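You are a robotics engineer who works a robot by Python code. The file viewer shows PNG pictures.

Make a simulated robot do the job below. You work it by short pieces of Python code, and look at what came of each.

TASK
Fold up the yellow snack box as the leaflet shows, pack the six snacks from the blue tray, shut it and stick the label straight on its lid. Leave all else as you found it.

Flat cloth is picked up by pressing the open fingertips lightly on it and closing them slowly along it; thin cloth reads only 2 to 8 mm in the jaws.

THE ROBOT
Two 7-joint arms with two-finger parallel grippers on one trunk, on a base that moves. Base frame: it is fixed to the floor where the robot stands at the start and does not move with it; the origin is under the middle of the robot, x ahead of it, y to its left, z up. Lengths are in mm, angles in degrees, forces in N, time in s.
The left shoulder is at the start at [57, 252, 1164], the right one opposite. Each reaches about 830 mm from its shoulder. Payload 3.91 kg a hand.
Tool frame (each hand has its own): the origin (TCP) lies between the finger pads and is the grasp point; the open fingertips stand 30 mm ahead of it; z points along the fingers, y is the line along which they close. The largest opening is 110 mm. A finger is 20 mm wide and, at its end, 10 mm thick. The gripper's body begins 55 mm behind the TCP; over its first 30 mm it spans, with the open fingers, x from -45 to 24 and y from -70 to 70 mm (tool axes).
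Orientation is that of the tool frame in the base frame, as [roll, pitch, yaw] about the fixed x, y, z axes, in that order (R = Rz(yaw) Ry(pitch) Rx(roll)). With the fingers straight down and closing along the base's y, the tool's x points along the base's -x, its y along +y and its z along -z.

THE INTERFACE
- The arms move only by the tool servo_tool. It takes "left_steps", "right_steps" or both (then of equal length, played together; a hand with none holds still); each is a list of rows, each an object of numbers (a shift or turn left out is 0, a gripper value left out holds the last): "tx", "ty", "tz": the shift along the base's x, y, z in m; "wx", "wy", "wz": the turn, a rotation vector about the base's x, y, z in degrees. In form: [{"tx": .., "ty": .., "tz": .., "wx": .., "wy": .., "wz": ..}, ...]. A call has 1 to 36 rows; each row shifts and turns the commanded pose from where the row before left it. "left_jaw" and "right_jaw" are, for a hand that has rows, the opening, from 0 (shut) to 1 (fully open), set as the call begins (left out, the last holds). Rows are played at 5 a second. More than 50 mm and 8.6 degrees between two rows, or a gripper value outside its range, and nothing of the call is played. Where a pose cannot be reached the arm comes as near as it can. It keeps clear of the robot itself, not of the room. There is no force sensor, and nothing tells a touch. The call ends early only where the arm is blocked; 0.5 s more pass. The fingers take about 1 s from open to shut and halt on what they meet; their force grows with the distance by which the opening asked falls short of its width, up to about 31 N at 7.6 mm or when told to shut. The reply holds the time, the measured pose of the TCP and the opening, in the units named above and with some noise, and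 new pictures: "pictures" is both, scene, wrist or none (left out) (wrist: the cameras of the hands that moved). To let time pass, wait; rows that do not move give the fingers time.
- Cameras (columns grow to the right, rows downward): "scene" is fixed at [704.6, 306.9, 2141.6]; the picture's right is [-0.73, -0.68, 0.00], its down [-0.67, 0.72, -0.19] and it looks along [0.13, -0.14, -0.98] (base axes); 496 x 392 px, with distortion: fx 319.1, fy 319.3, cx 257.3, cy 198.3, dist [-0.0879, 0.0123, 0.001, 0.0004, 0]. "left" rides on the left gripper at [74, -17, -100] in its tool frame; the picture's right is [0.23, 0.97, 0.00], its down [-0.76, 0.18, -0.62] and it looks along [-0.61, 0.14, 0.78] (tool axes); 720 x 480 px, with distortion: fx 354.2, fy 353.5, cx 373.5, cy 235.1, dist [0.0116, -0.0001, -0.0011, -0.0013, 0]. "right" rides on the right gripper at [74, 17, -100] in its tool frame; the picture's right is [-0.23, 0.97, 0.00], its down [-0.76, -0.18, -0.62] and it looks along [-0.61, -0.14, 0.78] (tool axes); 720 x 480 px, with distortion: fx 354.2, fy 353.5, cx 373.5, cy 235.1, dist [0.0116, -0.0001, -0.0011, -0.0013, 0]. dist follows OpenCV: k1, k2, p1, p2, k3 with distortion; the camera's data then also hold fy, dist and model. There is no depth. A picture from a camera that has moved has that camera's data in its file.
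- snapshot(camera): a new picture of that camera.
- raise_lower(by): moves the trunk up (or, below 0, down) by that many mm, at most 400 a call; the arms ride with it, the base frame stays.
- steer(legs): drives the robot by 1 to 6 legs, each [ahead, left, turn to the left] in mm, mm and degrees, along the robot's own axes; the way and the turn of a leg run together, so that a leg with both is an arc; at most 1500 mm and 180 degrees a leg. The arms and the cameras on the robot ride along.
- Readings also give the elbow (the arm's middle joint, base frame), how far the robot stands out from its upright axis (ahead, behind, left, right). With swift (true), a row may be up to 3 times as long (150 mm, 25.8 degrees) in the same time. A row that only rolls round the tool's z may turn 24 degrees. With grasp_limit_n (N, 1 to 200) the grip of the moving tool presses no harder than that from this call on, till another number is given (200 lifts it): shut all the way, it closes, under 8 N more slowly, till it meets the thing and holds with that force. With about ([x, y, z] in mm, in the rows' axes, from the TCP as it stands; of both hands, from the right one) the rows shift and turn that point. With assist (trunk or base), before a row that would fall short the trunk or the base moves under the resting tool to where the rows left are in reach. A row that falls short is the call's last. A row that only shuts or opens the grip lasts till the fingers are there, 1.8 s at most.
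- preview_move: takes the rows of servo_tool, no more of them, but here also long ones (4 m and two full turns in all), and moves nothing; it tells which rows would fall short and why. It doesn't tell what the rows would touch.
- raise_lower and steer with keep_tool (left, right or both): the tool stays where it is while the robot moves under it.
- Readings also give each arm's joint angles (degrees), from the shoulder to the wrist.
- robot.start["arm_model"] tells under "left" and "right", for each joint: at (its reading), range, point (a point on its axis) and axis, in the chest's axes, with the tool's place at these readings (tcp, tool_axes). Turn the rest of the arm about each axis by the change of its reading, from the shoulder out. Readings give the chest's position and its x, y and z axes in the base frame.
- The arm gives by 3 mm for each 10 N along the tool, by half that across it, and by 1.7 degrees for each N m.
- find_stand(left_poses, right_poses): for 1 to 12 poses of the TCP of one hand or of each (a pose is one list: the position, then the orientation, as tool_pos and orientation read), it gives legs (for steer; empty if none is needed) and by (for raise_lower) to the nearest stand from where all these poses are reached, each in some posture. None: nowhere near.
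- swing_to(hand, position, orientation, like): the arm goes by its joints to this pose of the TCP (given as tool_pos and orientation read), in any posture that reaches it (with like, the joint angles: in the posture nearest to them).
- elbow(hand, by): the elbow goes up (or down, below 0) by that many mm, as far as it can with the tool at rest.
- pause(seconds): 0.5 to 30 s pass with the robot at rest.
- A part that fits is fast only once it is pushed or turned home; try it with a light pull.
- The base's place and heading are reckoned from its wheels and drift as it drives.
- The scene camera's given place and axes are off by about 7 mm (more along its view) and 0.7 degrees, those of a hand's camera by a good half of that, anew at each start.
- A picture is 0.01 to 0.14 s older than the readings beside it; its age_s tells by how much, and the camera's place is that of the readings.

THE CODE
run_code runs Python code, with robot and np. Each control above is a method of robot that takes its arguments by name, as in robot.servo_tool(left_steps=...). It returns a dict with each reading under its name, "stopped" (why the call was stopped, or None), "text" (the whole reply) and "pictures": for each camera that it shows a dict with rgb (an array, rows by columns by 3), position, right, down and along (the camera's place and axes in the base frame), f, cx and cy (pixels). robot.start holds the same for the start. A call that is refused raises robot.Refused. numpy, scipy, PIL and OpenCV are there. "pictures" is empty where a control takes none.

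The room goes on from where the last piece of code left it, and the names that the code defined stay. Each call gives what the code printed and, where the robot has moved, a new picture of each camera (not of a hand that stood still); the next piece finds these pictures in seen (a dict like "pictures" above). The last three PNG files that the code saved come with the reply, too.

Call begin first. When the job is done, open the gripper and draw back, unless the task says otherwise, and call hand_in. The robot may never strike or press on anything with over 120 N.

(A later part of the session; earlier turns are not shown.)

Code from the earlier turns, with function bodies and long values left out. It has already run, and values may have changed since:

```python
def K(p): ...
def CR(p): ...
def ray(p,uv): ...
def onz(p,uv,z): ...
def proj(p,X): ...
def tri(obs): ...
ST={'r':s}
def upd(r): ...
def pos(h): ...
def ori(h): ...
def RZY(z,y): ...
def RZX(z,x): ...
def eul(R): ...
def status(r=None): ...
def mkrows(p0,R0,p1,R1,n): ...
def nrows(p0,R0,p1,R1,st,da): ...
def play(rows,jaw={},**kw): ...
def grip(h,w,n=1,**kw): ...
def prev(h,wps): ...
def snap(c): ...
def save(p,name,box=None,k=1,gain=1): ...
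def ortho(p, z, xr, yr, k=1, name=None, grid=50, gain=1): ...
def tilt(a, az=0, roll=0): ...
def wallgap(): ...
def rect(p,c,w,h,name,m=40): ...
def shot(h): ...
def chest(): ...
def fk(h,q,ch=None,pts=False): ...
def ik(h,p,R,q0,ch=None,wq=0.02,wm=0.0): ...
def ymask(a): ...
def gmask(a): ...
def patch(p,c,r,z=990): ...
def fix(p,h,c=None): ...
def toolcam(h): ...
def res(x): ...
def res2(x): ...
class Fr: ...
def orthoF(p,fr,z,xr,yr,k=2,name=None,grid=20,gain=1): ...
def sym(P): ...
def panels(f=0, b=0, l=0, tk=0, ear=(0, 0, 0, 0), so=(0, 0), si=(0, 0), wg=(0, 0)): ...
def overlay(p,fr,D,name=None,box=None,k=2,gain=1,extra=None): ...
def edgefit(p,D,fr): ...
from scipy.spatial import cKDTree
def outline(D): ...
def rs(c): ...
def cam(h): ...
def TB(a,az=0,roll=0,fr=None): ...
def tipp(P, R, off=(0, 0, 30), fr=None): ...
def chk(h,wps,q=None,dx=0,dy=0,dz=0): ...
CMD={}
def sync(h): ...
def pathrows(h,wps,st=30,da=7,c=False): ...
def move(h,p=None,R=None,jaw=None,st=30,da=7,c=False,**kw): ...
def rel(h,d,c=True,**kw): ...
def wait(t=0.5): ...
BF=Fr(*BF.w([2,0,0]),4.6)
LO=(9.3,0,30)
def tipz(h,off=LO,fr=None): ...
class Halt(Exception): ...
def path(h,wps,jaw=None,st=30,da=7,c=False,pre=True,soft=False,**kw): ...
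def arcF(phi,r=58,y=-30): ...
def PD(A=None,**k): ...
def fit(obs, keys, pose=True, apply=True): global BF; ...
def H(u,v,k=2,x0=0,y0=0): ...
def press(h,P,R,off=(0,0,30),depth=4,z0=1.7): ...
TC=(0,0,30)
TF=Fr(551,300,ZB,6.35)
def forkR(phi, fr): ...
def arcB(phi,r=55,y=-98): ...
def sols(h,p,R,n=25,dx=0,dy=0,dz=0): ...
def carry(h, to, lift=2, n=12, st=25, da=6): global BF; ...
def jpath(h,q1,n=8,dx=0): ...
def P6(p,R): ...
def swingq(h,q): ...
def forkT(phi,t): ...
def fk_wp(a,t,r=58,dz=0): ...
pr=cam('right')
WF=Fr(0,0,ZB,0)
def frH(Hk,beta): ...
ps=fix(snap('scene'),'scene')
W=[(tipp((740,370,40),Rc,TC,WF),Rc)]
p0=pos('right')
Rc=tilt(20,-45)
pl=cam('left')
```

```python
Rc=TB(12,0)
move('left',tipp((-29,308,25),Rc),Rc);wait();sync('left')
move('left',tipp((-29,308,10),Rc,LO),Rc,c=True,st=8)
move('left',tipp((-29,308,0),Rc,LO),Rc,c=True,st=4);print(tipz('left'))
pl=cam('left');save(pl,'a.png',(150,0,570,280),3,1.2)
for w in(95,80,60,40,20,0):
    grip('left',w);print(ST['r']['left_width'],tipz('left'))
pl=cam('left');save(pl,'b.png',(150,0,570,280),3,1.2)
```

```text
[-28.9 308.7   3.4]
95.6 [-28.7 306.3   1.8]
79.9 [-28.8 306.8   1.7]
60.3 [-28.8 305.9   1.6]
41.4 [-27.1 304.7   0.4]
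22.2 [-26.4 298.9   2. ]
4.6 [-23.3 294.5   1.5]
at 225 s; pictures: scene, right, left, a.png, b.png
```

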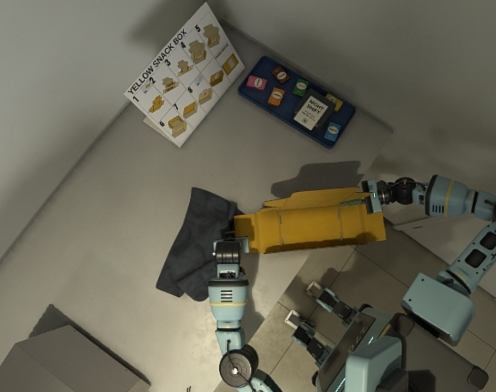

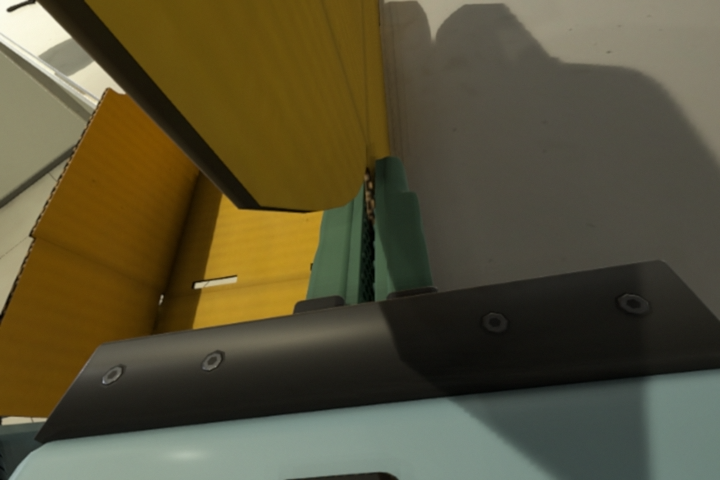

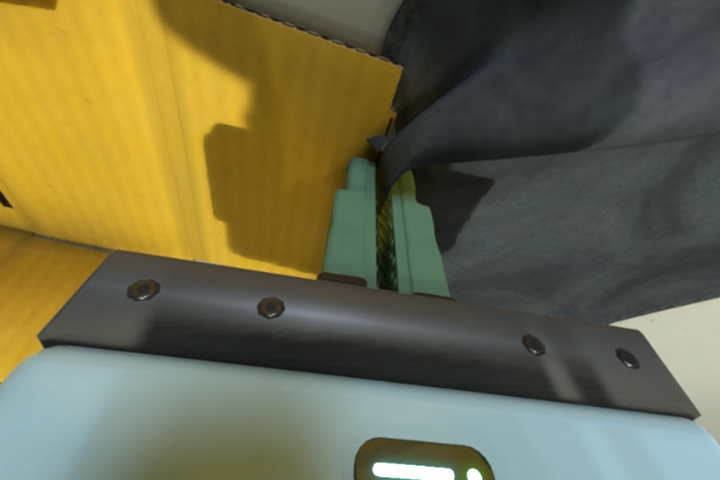

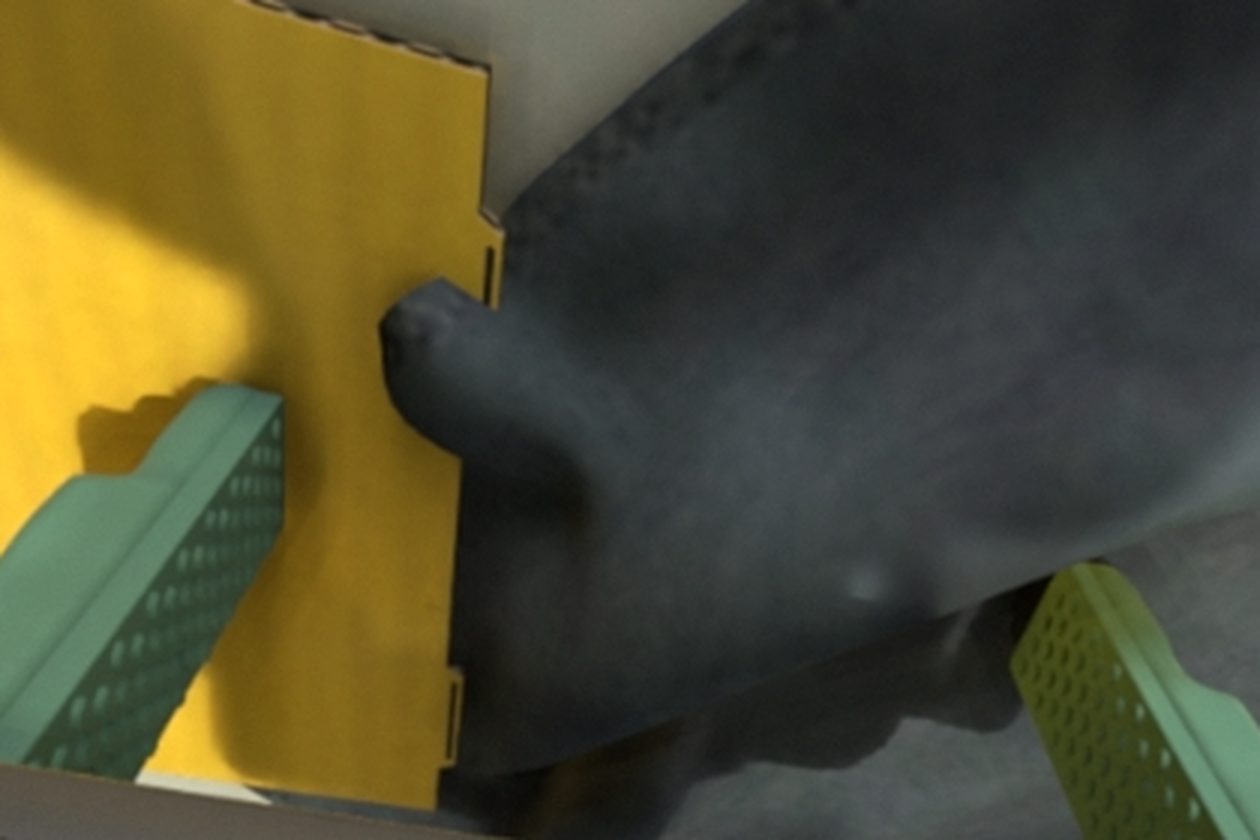

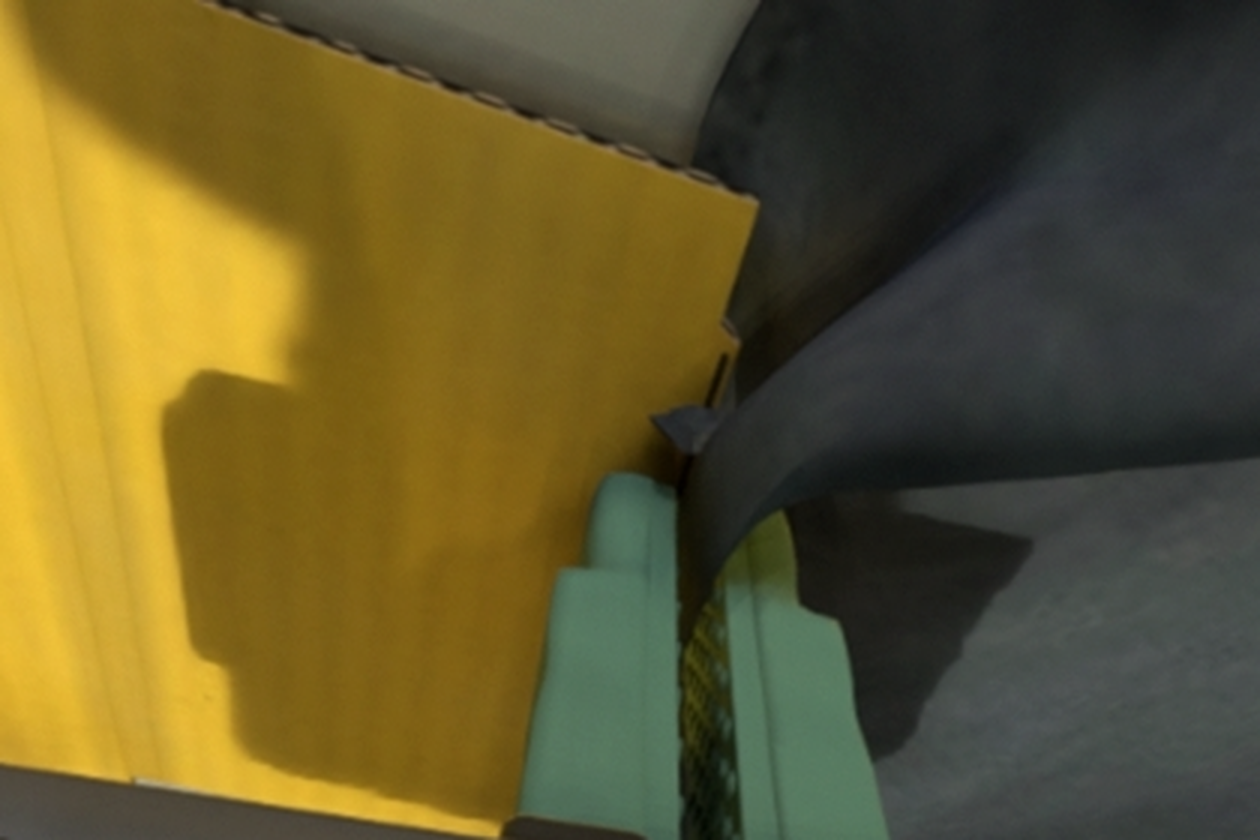

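```python
print(pos('right')-CMD['right'][0],pos('left')-CMD['left'][0])
move('left',tipp((-23,293,3),Rc,LO),Rc,c=True,st=5);print(tipz('left'))
move('left',tipp((-22,293,14),Rc,LO),Rc,c=True,st=4);print(tipz('left'),ST['r']['left_width'])
pl=cam('left');save(pl,'a.png',(150,0,570,280),3,1.2)
move('left',tipp((0,298,16),Rc,LO),Rc,c=True,st=4);print(tipz('left'),ST['r']['left_width'])
pl=cam('left');save(pl,'b.png',(150,0,570,280),3,1.2)
print(pos('right')-CMD['right'][0],pos('left')-CMD['left'][0])
```

```text
[2.5 7.5 0.7] [ -4.  -12.9   1.5]
left off by [-1.4 -3.8  1.5]
[-21.6 288.9   4.5]
[-20.1 289.9  13.1] 3.9
left off by [-2.2 -5.  -1.4]
[  1.4 292.5  14.7] 3.9
[2.9 2.1 0.5] [-2.2 -5.  -1.4]
at 229 s; pictures: scene, right, left, a.png, b.png
```

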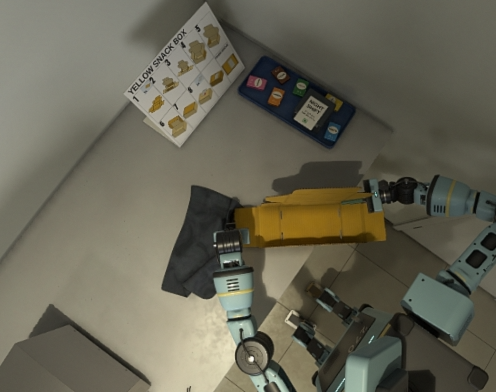

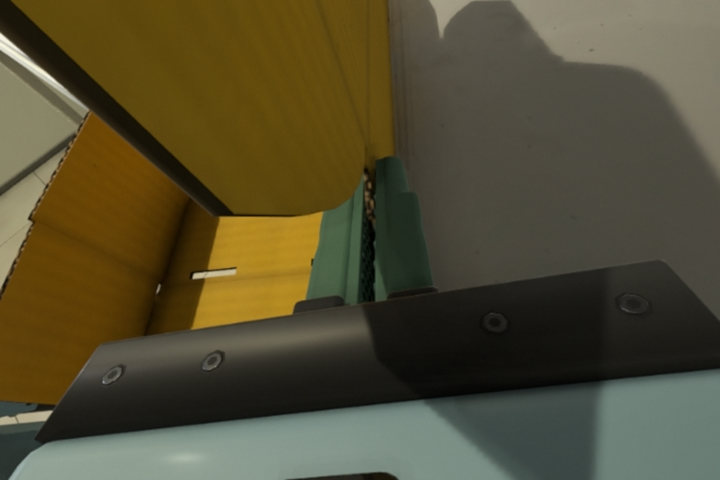

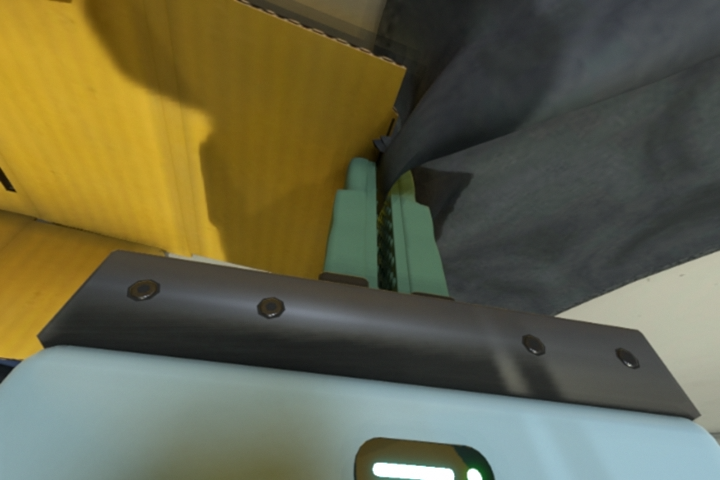

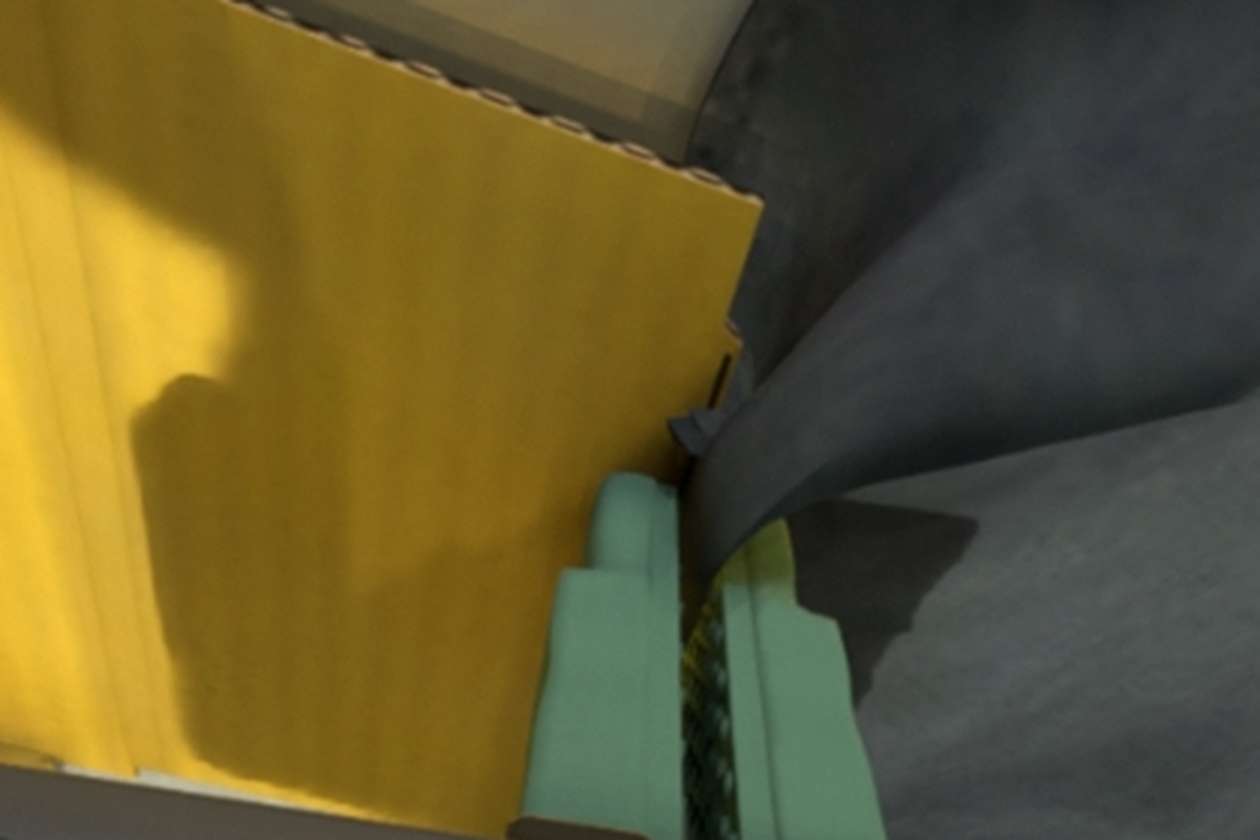

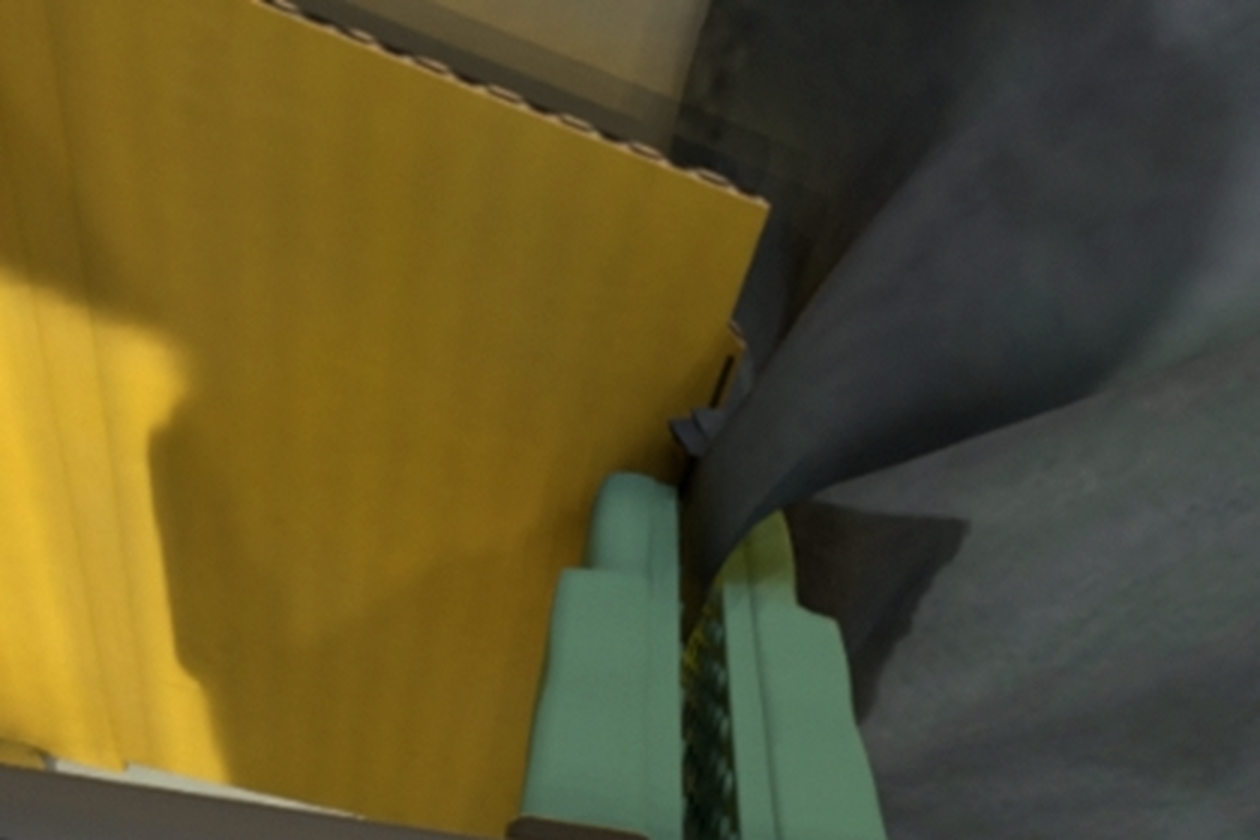

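```python
move('left',tipp((-27,288,6),Rc,LO),Rc,c=True,st=5)
grip('left',25);rel('left',[0,0,35],st=10);grip('left',100)
pl=cam('left');save(pl,'a.png',(150,0,570,280),3.3,1.3)
orthoF(pl,BF,0,(-90,90),(220,380),6,'b.png',20,1.5)
ps=fix(snap('scene'),'scene');overlay(ps,BF,PD(),'c.png',(130,130,400,350),5,1.3)
print(pos('right')-CMD['right'][0],ST['r']['right_width'])
```

```text
left off by [ 2.5  4.6 -1.7]
[ 0.1 -0.7  0.1] 2.5
at 235 s; pictures: scene, left, a.png, b.png, c.png
```

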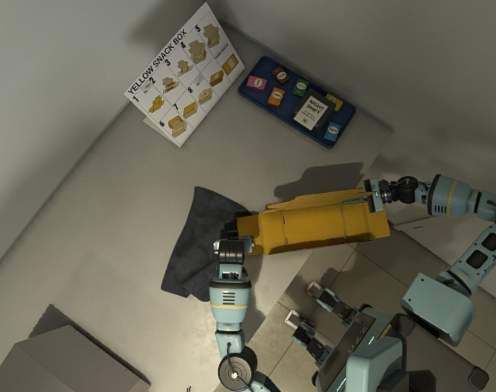

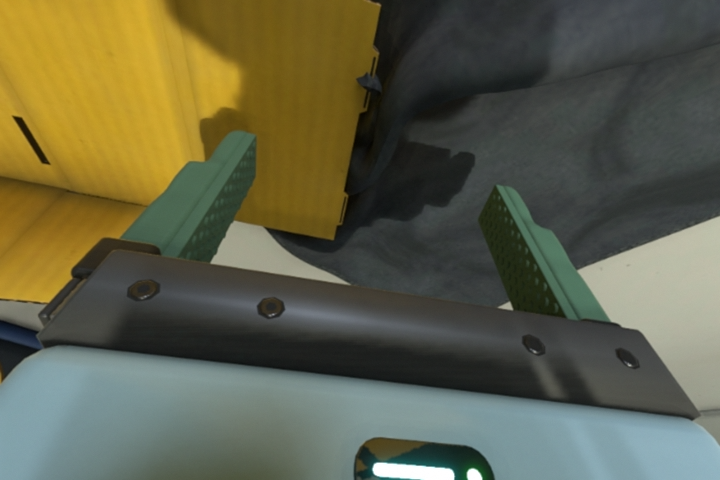

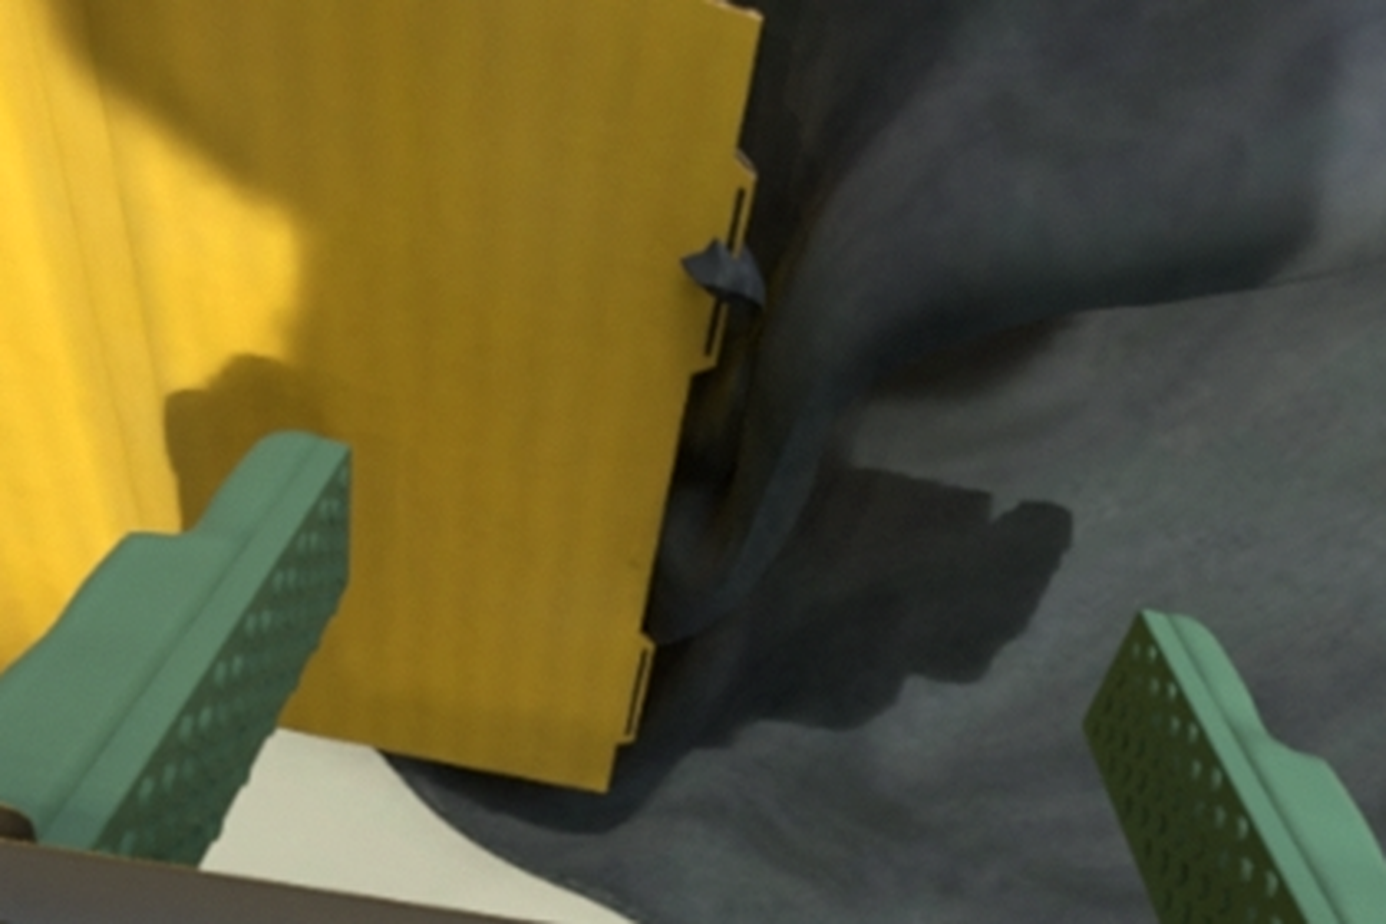

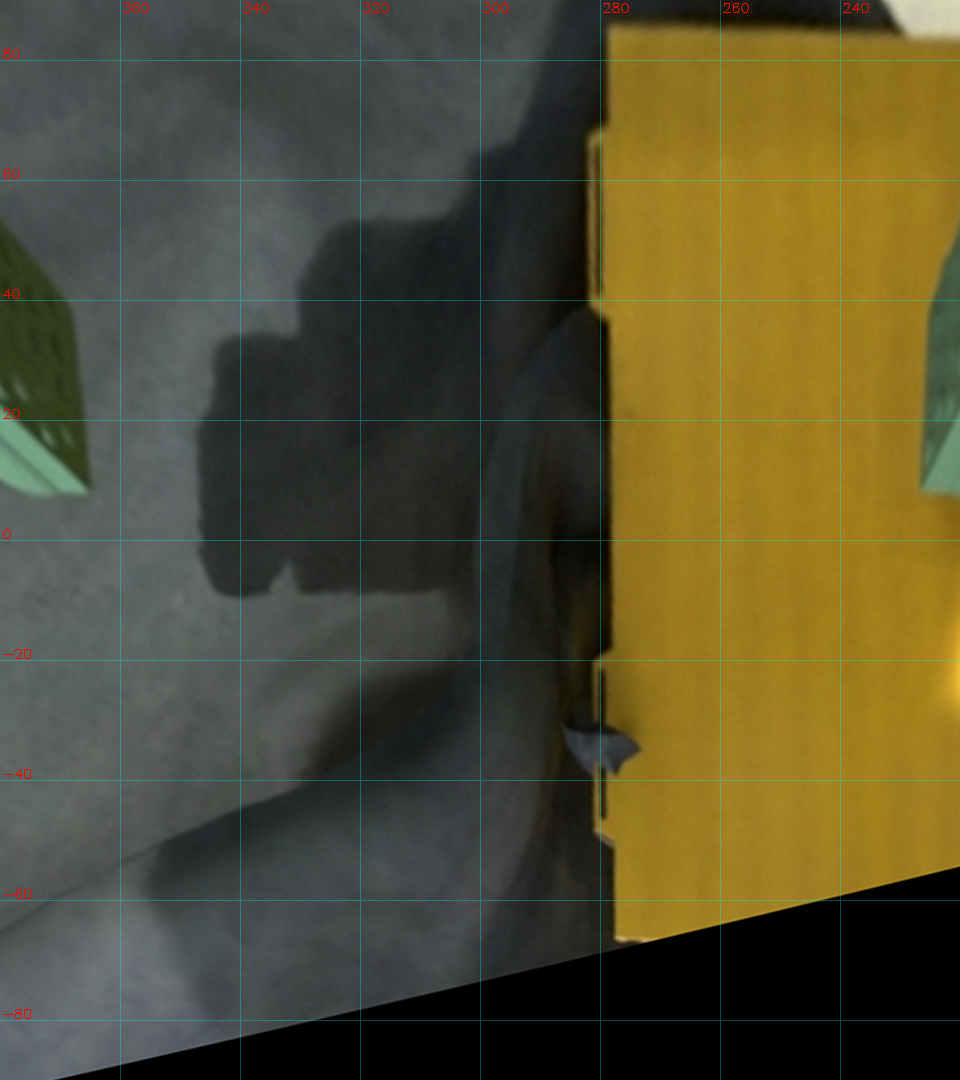

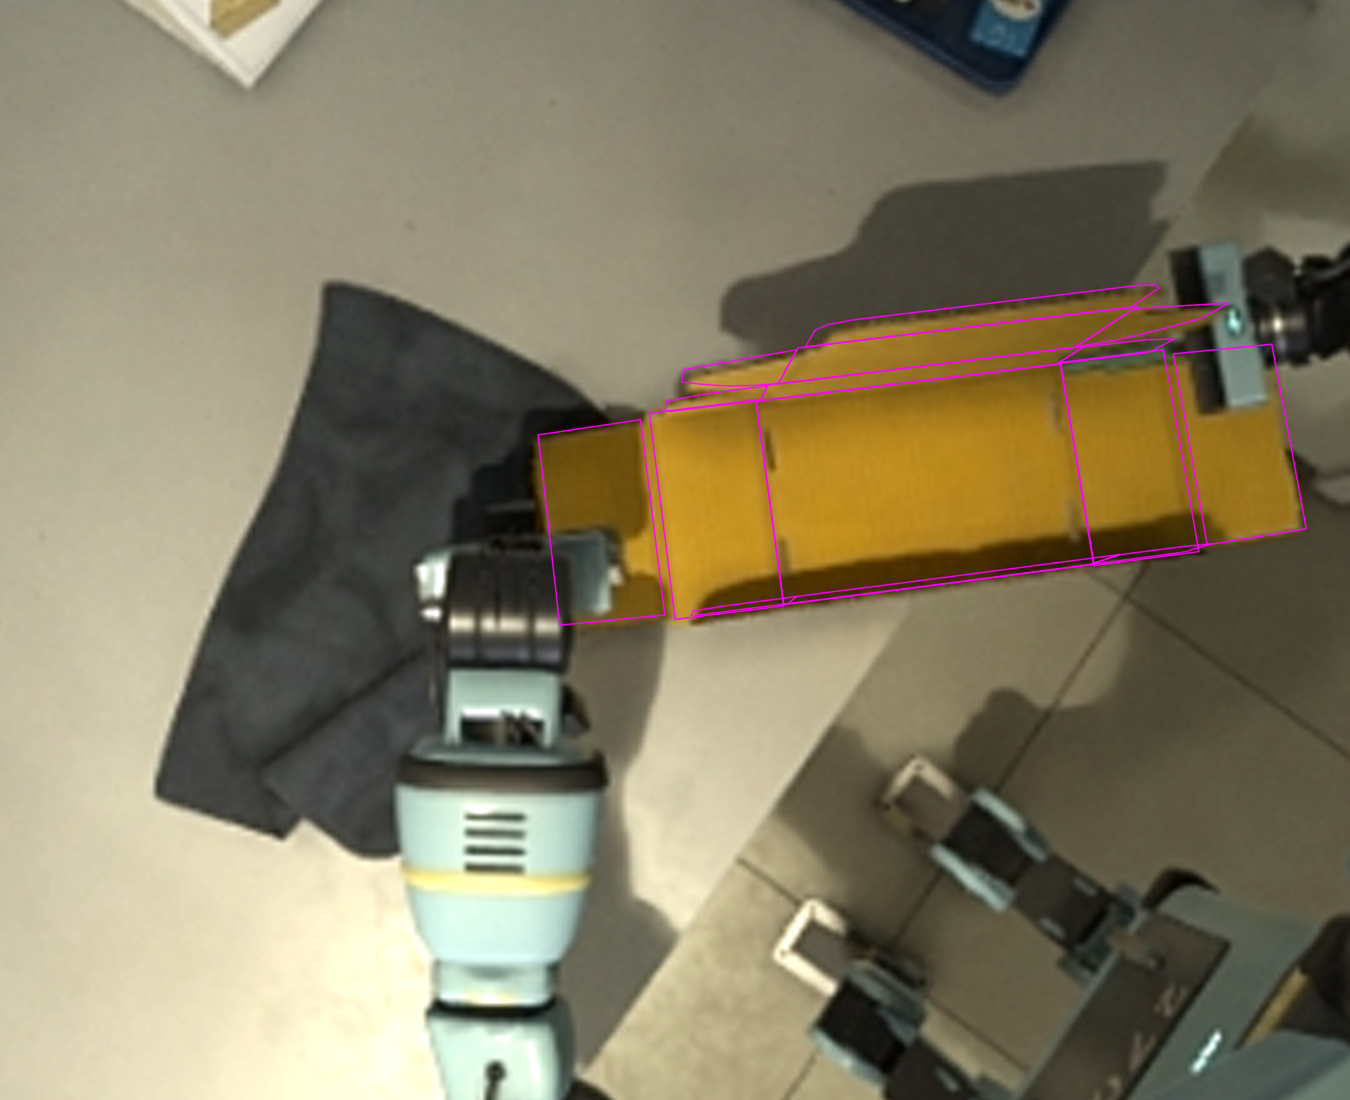

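```python
move('left',[760,480,1180],tilt(15,-45))
BF=Fr(*BF.w([1,4,0]),BF.a)
carry('right',Fr(*(BF.o+[45,10,0]),BF.a),lift=0,n=5,st=12);print('centre',TF.l(BF.o),wallgap())
grip('right',36)
R=CMD['right'][1]
W=[(CMD['right'][0]+R.apply([0,0,-45]),R),(CMD['right'][0]+R.apply([0,0,-85])+[0,0,10],R)]
W+=[(tipp((-20,-190,125),TB(55,90,180)),TB(55,90,180))]
chk('right',W);prev('right',W)
```

```text
centre [  95.7 -202.8    0. ] 179
r [  63.  107.  -85.  115.    7.   33. -116.] err 0.0 0.0 elbow [ 236. -246. 1298.] wrist [ 497. -204. 1140.]
r [  68.  113.  -88.  114.    2.   39. -111.] err 0.0 0.0 elbow [ 201. -241. 1309.] wrist [ 473. -232. 1163.]
r [ 65. 128. -77. 136. -25.  32. -77.] err 0.2 0.0 elbow [ 134. -209. 1361.] wrist [ 416. -162. 1244.]
every row is in reach
at 240 s; pictures: scene, right, left
```

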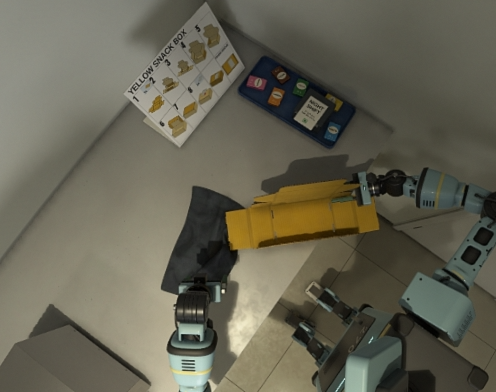

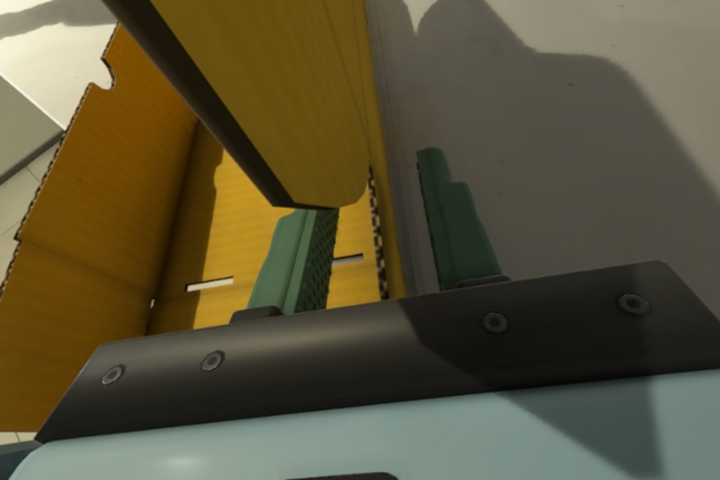

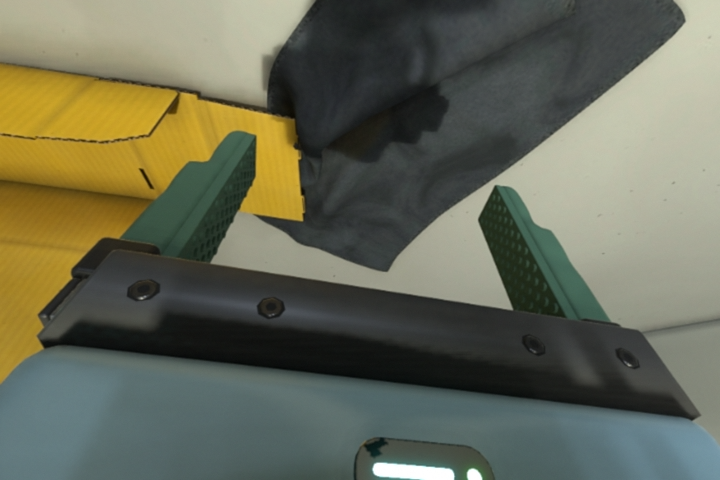

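```python
path('right',W,c=True,st=20);print(wallgap());grip('right',0)
Rr=BF.R*RZX([0,np.sin(np.radians(30)),-np.cos(np.radians(30))],[-1,0,0])
R1_=BF.R*RZX([0,np.sin(np.radians(40)),-np.cos(np.radians(40))],[-1,0.5,0])
W=[(tipp((-40,0,130),R1_),R1_),(tipp((-10,200,120),Rr),Rr),(tipp((-10,212,0),Rr),Rr)]
chk('right',W);prev('right',W);status()
```

```text
252
r [ -9. 120.  12. 135. -81.  25. -58.] err 0.2 0.0 elbow [ 363. -189. 1413.] wrist [ 547.   26. 1291.]
r [-54. 146.  57.  95. -72.  44. -80.] err 0.3 0.0 elbow [ 533.  -50. 1379.] wrist [ 719.  184. 1303.]
r [-65. 146.  54.  96. -87.  32. -73.] err 19.7 1.4 elbow [ 551.  -49. 1324.] wrist [ 714.  176. 1189.]
every row is in reach
left [759.8, 477.0, 1179.0] [-179.9, 15.0, 134.8] w 100.2 q [101.4, 21.3, -76.2, 75.7, 88.6, -90.4, 3.1] el [505.0, 710.8, 1280.0]
right [512.8, -44.0, 1136.9] [-179.9, -55.0, 49.8] w 0.0 q [45.0, 133.2, -68.0, 136.1, 4.6, 30.3, -106.3] el [166.9, -185.4, 1430.4]
stopped None base [220.1, 336.1, 6.4] chest [205.7, 333.6, 1259.7] t 243.1
at 243 s; pictures: scene, right
```

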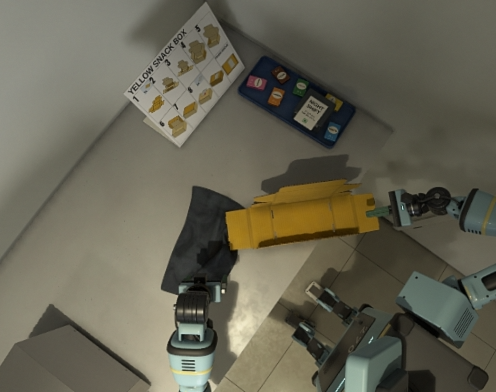

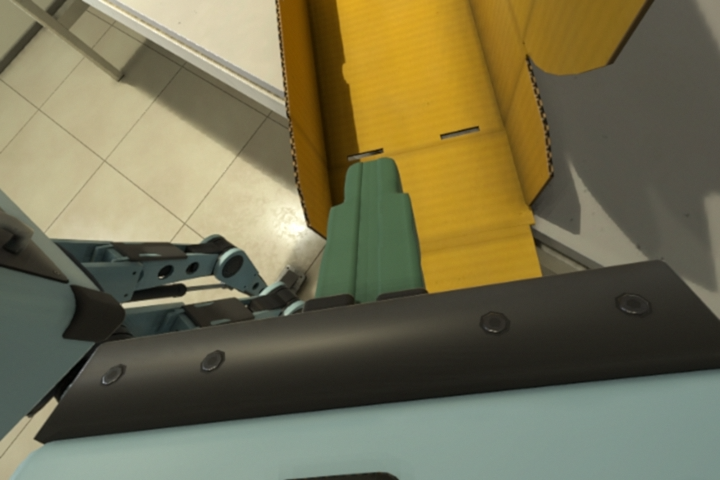

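```python
upd(robot.elbow(hand='right',by=-170));status();print(wallgap())
chk('right',W);prev('right',W)
```

```text
left [759.2, 477.2, 1178.7] [-179.8, 15.0, 134.8] w 100.2 q [101.2, 21.3, -76.3, 75.6, 88.6, -90.3, 3.0] el [507.0, 712.9, 1282.4]
right [512.7, -44.2, 1137.0] [-179.8, -55.0, 49.8] w 0.0 q [94.7, 126.7, -90.8, 136.0, -49.8, 44.8, -53.4] el [113.7, -216.2, 1267.2]
stopped None base [220.1, 336.1, 6.4] chest [205.2, 333.5, 1260.1] t 245.3
228
r [ 91.  80. -75. 135. -94.  57. -56.] err 0.2 0.0 elbow [ 374. -226. 1255.] wrist [ 547.   26. 1291.]
r [100.  39. -85.  94. -95.  67. -77.] err 0.0 0.0 elbow [ 548.  -70. 1268.] wrist [ 719.  184. 1303.]
r [  87.   37.  -87.   91. -105.   57.  -78.] err 0.0 0.0 elbow [ 550.  -58. 1206.] wrist [ 727.  194. 1183.]
every row is in reach
at 245 s; pictures: scene
```

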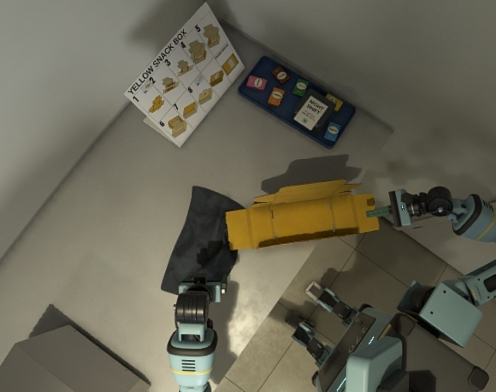

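```python
Rr=BF.R*RZX([0.2,0.48,-0.85],[-1,0,0])
R1_=BF.R*RZX([0.25,0.6,-0.75],[-1,0.5,0])
path('right',[(tipp((-50,-40,135),R1_),R1_),(tipp((-5,205,125),Rr),Rr)]);status()
pr=cam('right');overlay(pr,BF,PD(),'a.png')
move('left',[770,520,1150],tilt(15,-60))
pl=cam('left');orthoF(pl,BF,0,(-150,150),(180,520),3.5,'b.png',25,1.5)
```

```text
Traceback (most recent call last):
  File "code62", line 3, in <module>
    path('right',[(tipp((-50,-40,135),R1_),R1_),(tipp((-5,205,125),Rr),Rr)]);status()
    ~~~~^^^^^^^^^^^^^^^^^^^^^^^^^^^^^^^^^^^^^^^^^^^^^^^^^^^^^^^^^^^^^^^^^^^^
  File "code22", line 7, in path
    CMD[h]=old;raise Halt('preview: '+t)
               ^^^^^^^^^^^^^^^^^^^^^^^^^
Halt: preview: right hand would fall short: row 5, 6, 7, 8, 9, 10, 11 (row 5: joint 4 at its end (1 is at the shoulder); short by 4.0 mm and 2.0 degrees; another posture of the arm reaches the last pose; with assist the robot looks for a place from which the rows are in reach)
at 245 s; pictures: scene
```

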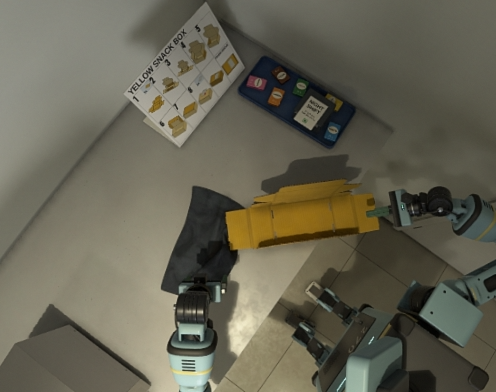

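```python
R1_=BF.R*RZX([0,np.sin(np.radians(40)),-np.cos(np.radians(40))],[-1,0.5,0])
path('right',[(tipp((-40,0,130),R1_),R1_),(tipp((-5,205,125),Rr),Rr)]);status()
pr=cam('right');overlay(pr,BF,PD(),'a.png')
move('left',[770,520,1150],tilt(15,-60))
pl=cam('left');orthoF(pl,BF,0,(-150,150),(180,520),3.5,'b.png',25,1.5)
```

```text
left [759.4, 477.4, 1179.2] [-179.9, 15.0, 134.8] w 100.2 q [101.5, 21.4, -76.2, 75.8, 88.6, -90.4, 3.2] el [507.5, 716.6, 1279.0]
right [786.2, 263.7, 1142.1] [149.9, 10.0, 134.3] w 0.0 q [100.3, 36.3, -84.8, 98.0, -108.3, 72.3, -66.6] el [557.0, -53.7, 1268.8]
stopped None base [220.1, 336.1, 6.4] chest [207.0, 334.4, 1259.5] t 249.5
at 251 s; pictures: scene, right, left, a.png, b.png
```

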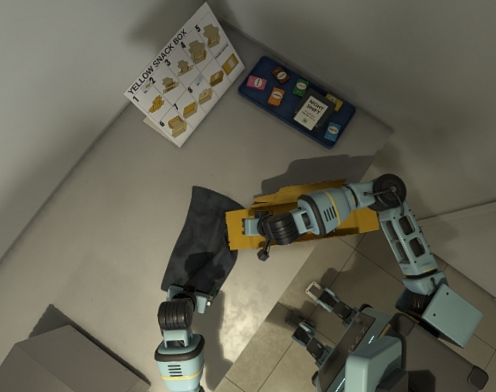

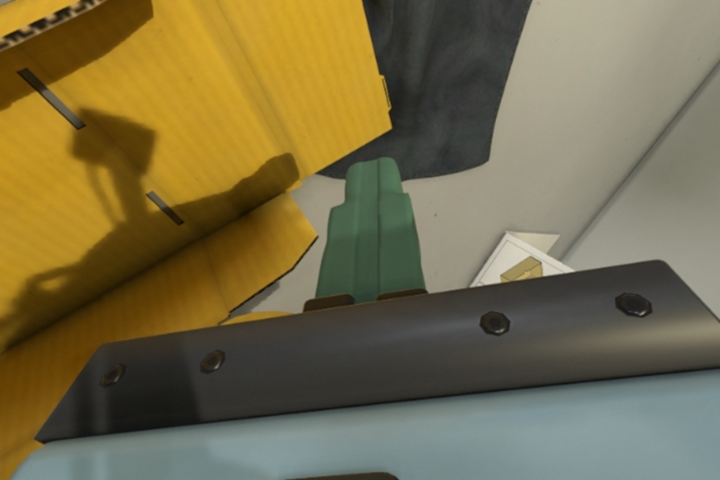

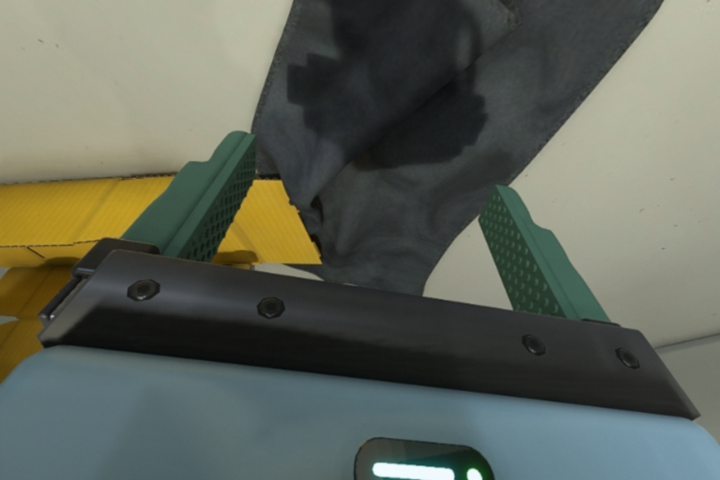

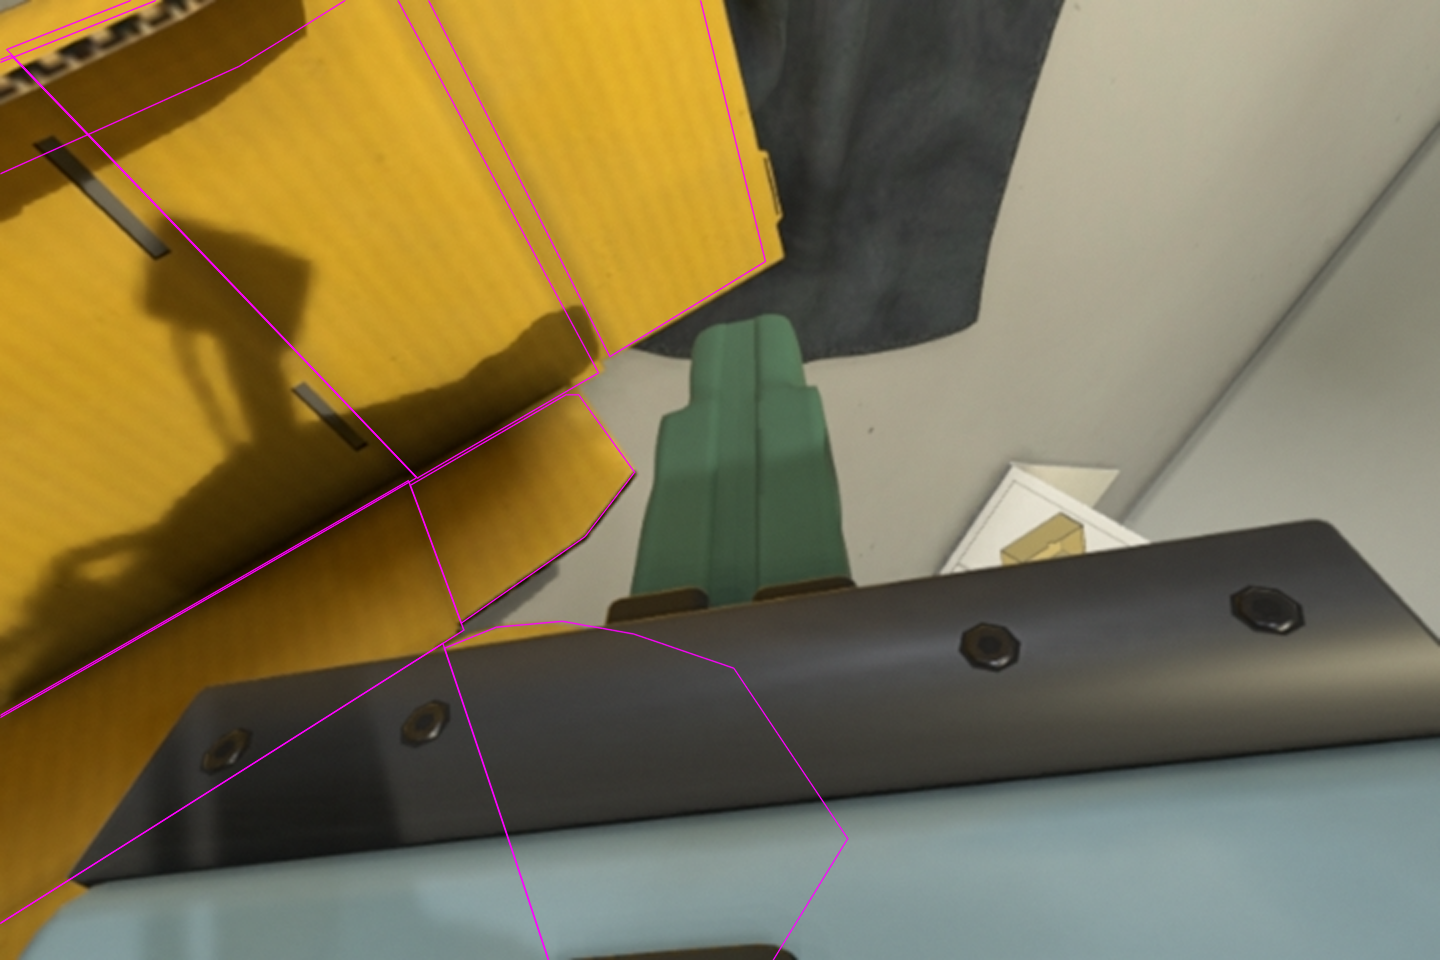

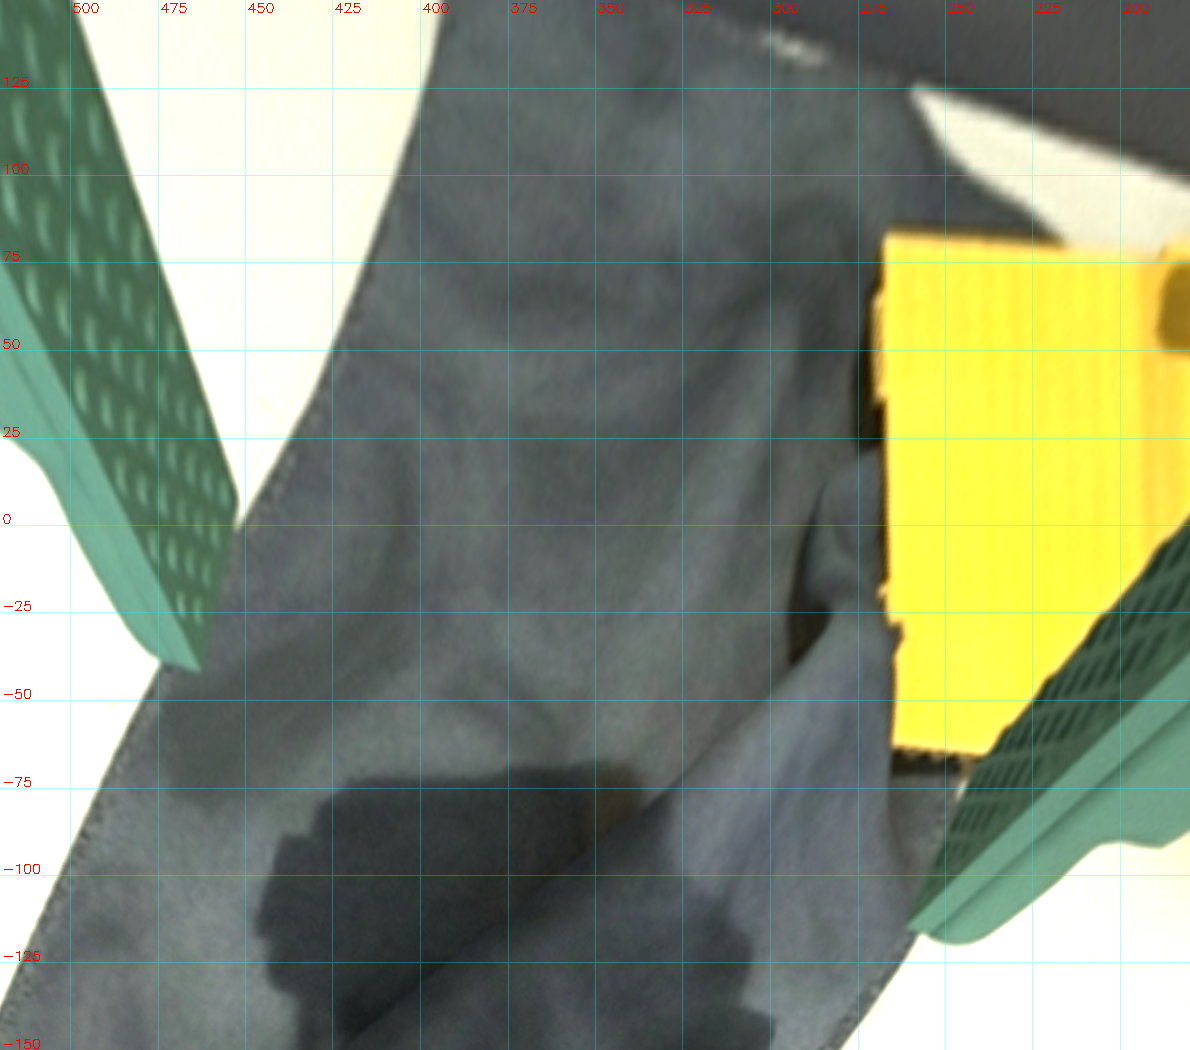

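```python
def boxpts(x,y,z,st=8):
    g=[np.linspace(a,b,max(2,int(abs(b-a)/st)+1)) for a,b in(x,y,z)];P=np.array(np.meshgrid(*g)).reshape(3,-1).T
    m=np.zeros(len(P),bool)
    for i in range(3): m|=(P[:,i]==g[i][0])|(P[:,i]==g[i][-1])
    return P[m]
def handparts(h,w=0):
    sg=1 if h=='right' else -1;th=np.linspace(0,2*np.pi,28,endpoint=False)
    return dict(fing=np.vstack([boxpts((-9.5,9.5),(s_*w/2,s_*(w/2+10)),(10,30),4) for s_ in(1,-1)]+[boxpts((-10,10),(s_*w/2,s_*(w/2+17)),(-55,10),5) for s_ in(1,-1)]),
      body=np.vstack([boxpts((-24,24),(-70,70),(-112,-55)),boxpts((-45,-24),(-22,22),(-90,-55))]),
      wrist=np.array([(46*np.cos(t),46*np.sin(t),z) for t in th for z in np.arange(-235,-112,10)]),
      cam=boxpts((55,102),(sg*17-24,sg*17+24),(-135,-88)))
def hp(h,p,R,w=0): return {k:R.apply(v)+p for k,v in handparts(h,w).items()}
def hh(pl_,Rl_,pr_,Rr_,wl=0,wr=0):
    A=hp('left',pl_,Rl_,wl);B=hp('right',pr_,Rr_,wr)
    return min((round(float(cKDTree(b).query(a)[0].min())),ka,kb) for ka,a in A.items() for kb,b in B.items())
def fill(P,st=5):
    c=P.mean(0);out=[]
    for i in range(len(P)):
        a,b=P[i],P[(i+1)%len(P)];n=int(max(np.linalg.norm(a-c),np.linalg.norm(b-c))/st)+2
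        for t in np.linspace(0,1,n): out.append(np.linspace(c+(a-c)*t,c+(b-c)*t,int(t*np.linalg.norm(a-b)/st)+2))
    return np.vstack(out)
def hb(h,p,R,w=0,D=None,skip=(),fing=False,n=3):
    D=D or PD();A=hp(h,p,R,w);out=[]
    for k,P in D.items():
        if k in skip: continue
        t=cKDTree(BF.w(fill(P)))
        for ka,a in A.items():
            if ka=='fing' and not fing: continue
            out.append((round(float(t.query(a)[0].min())),ka,k))
    return sorted(out)[:n]
pR=tipp((-5,228,4),Rr);print(hb('right',pR,Rr))
Rc=TB(20,-45)
for P in[(-75,305,3),(-60,295,45),(-40,282,80)]: print(hh(tipp(P,Rc),Rc,pR,Rr,50))
press('right',(-5,228),Rr,(0,0,30),depth=3,z0=6)
move('left',tipp((-75,305,45),Rc),Rc,jaw=60)
pl=cam('left');save(pl,'a.png',(100,0,620,300),2.7,1.3)
```

```text
[(15, 'body', 'f'), (16, 'body', 'eFL'), (28, 'cam', 'eFL')]
(46, 'body', 'cam')
(37, 'body', 'body')
(17, 'fing', 'body')
right off by [-0.4 -1.   4.2]
press right [ -4.8 227.1   7.3]
at 257 s; pictures: scene, right, left, a.png
```

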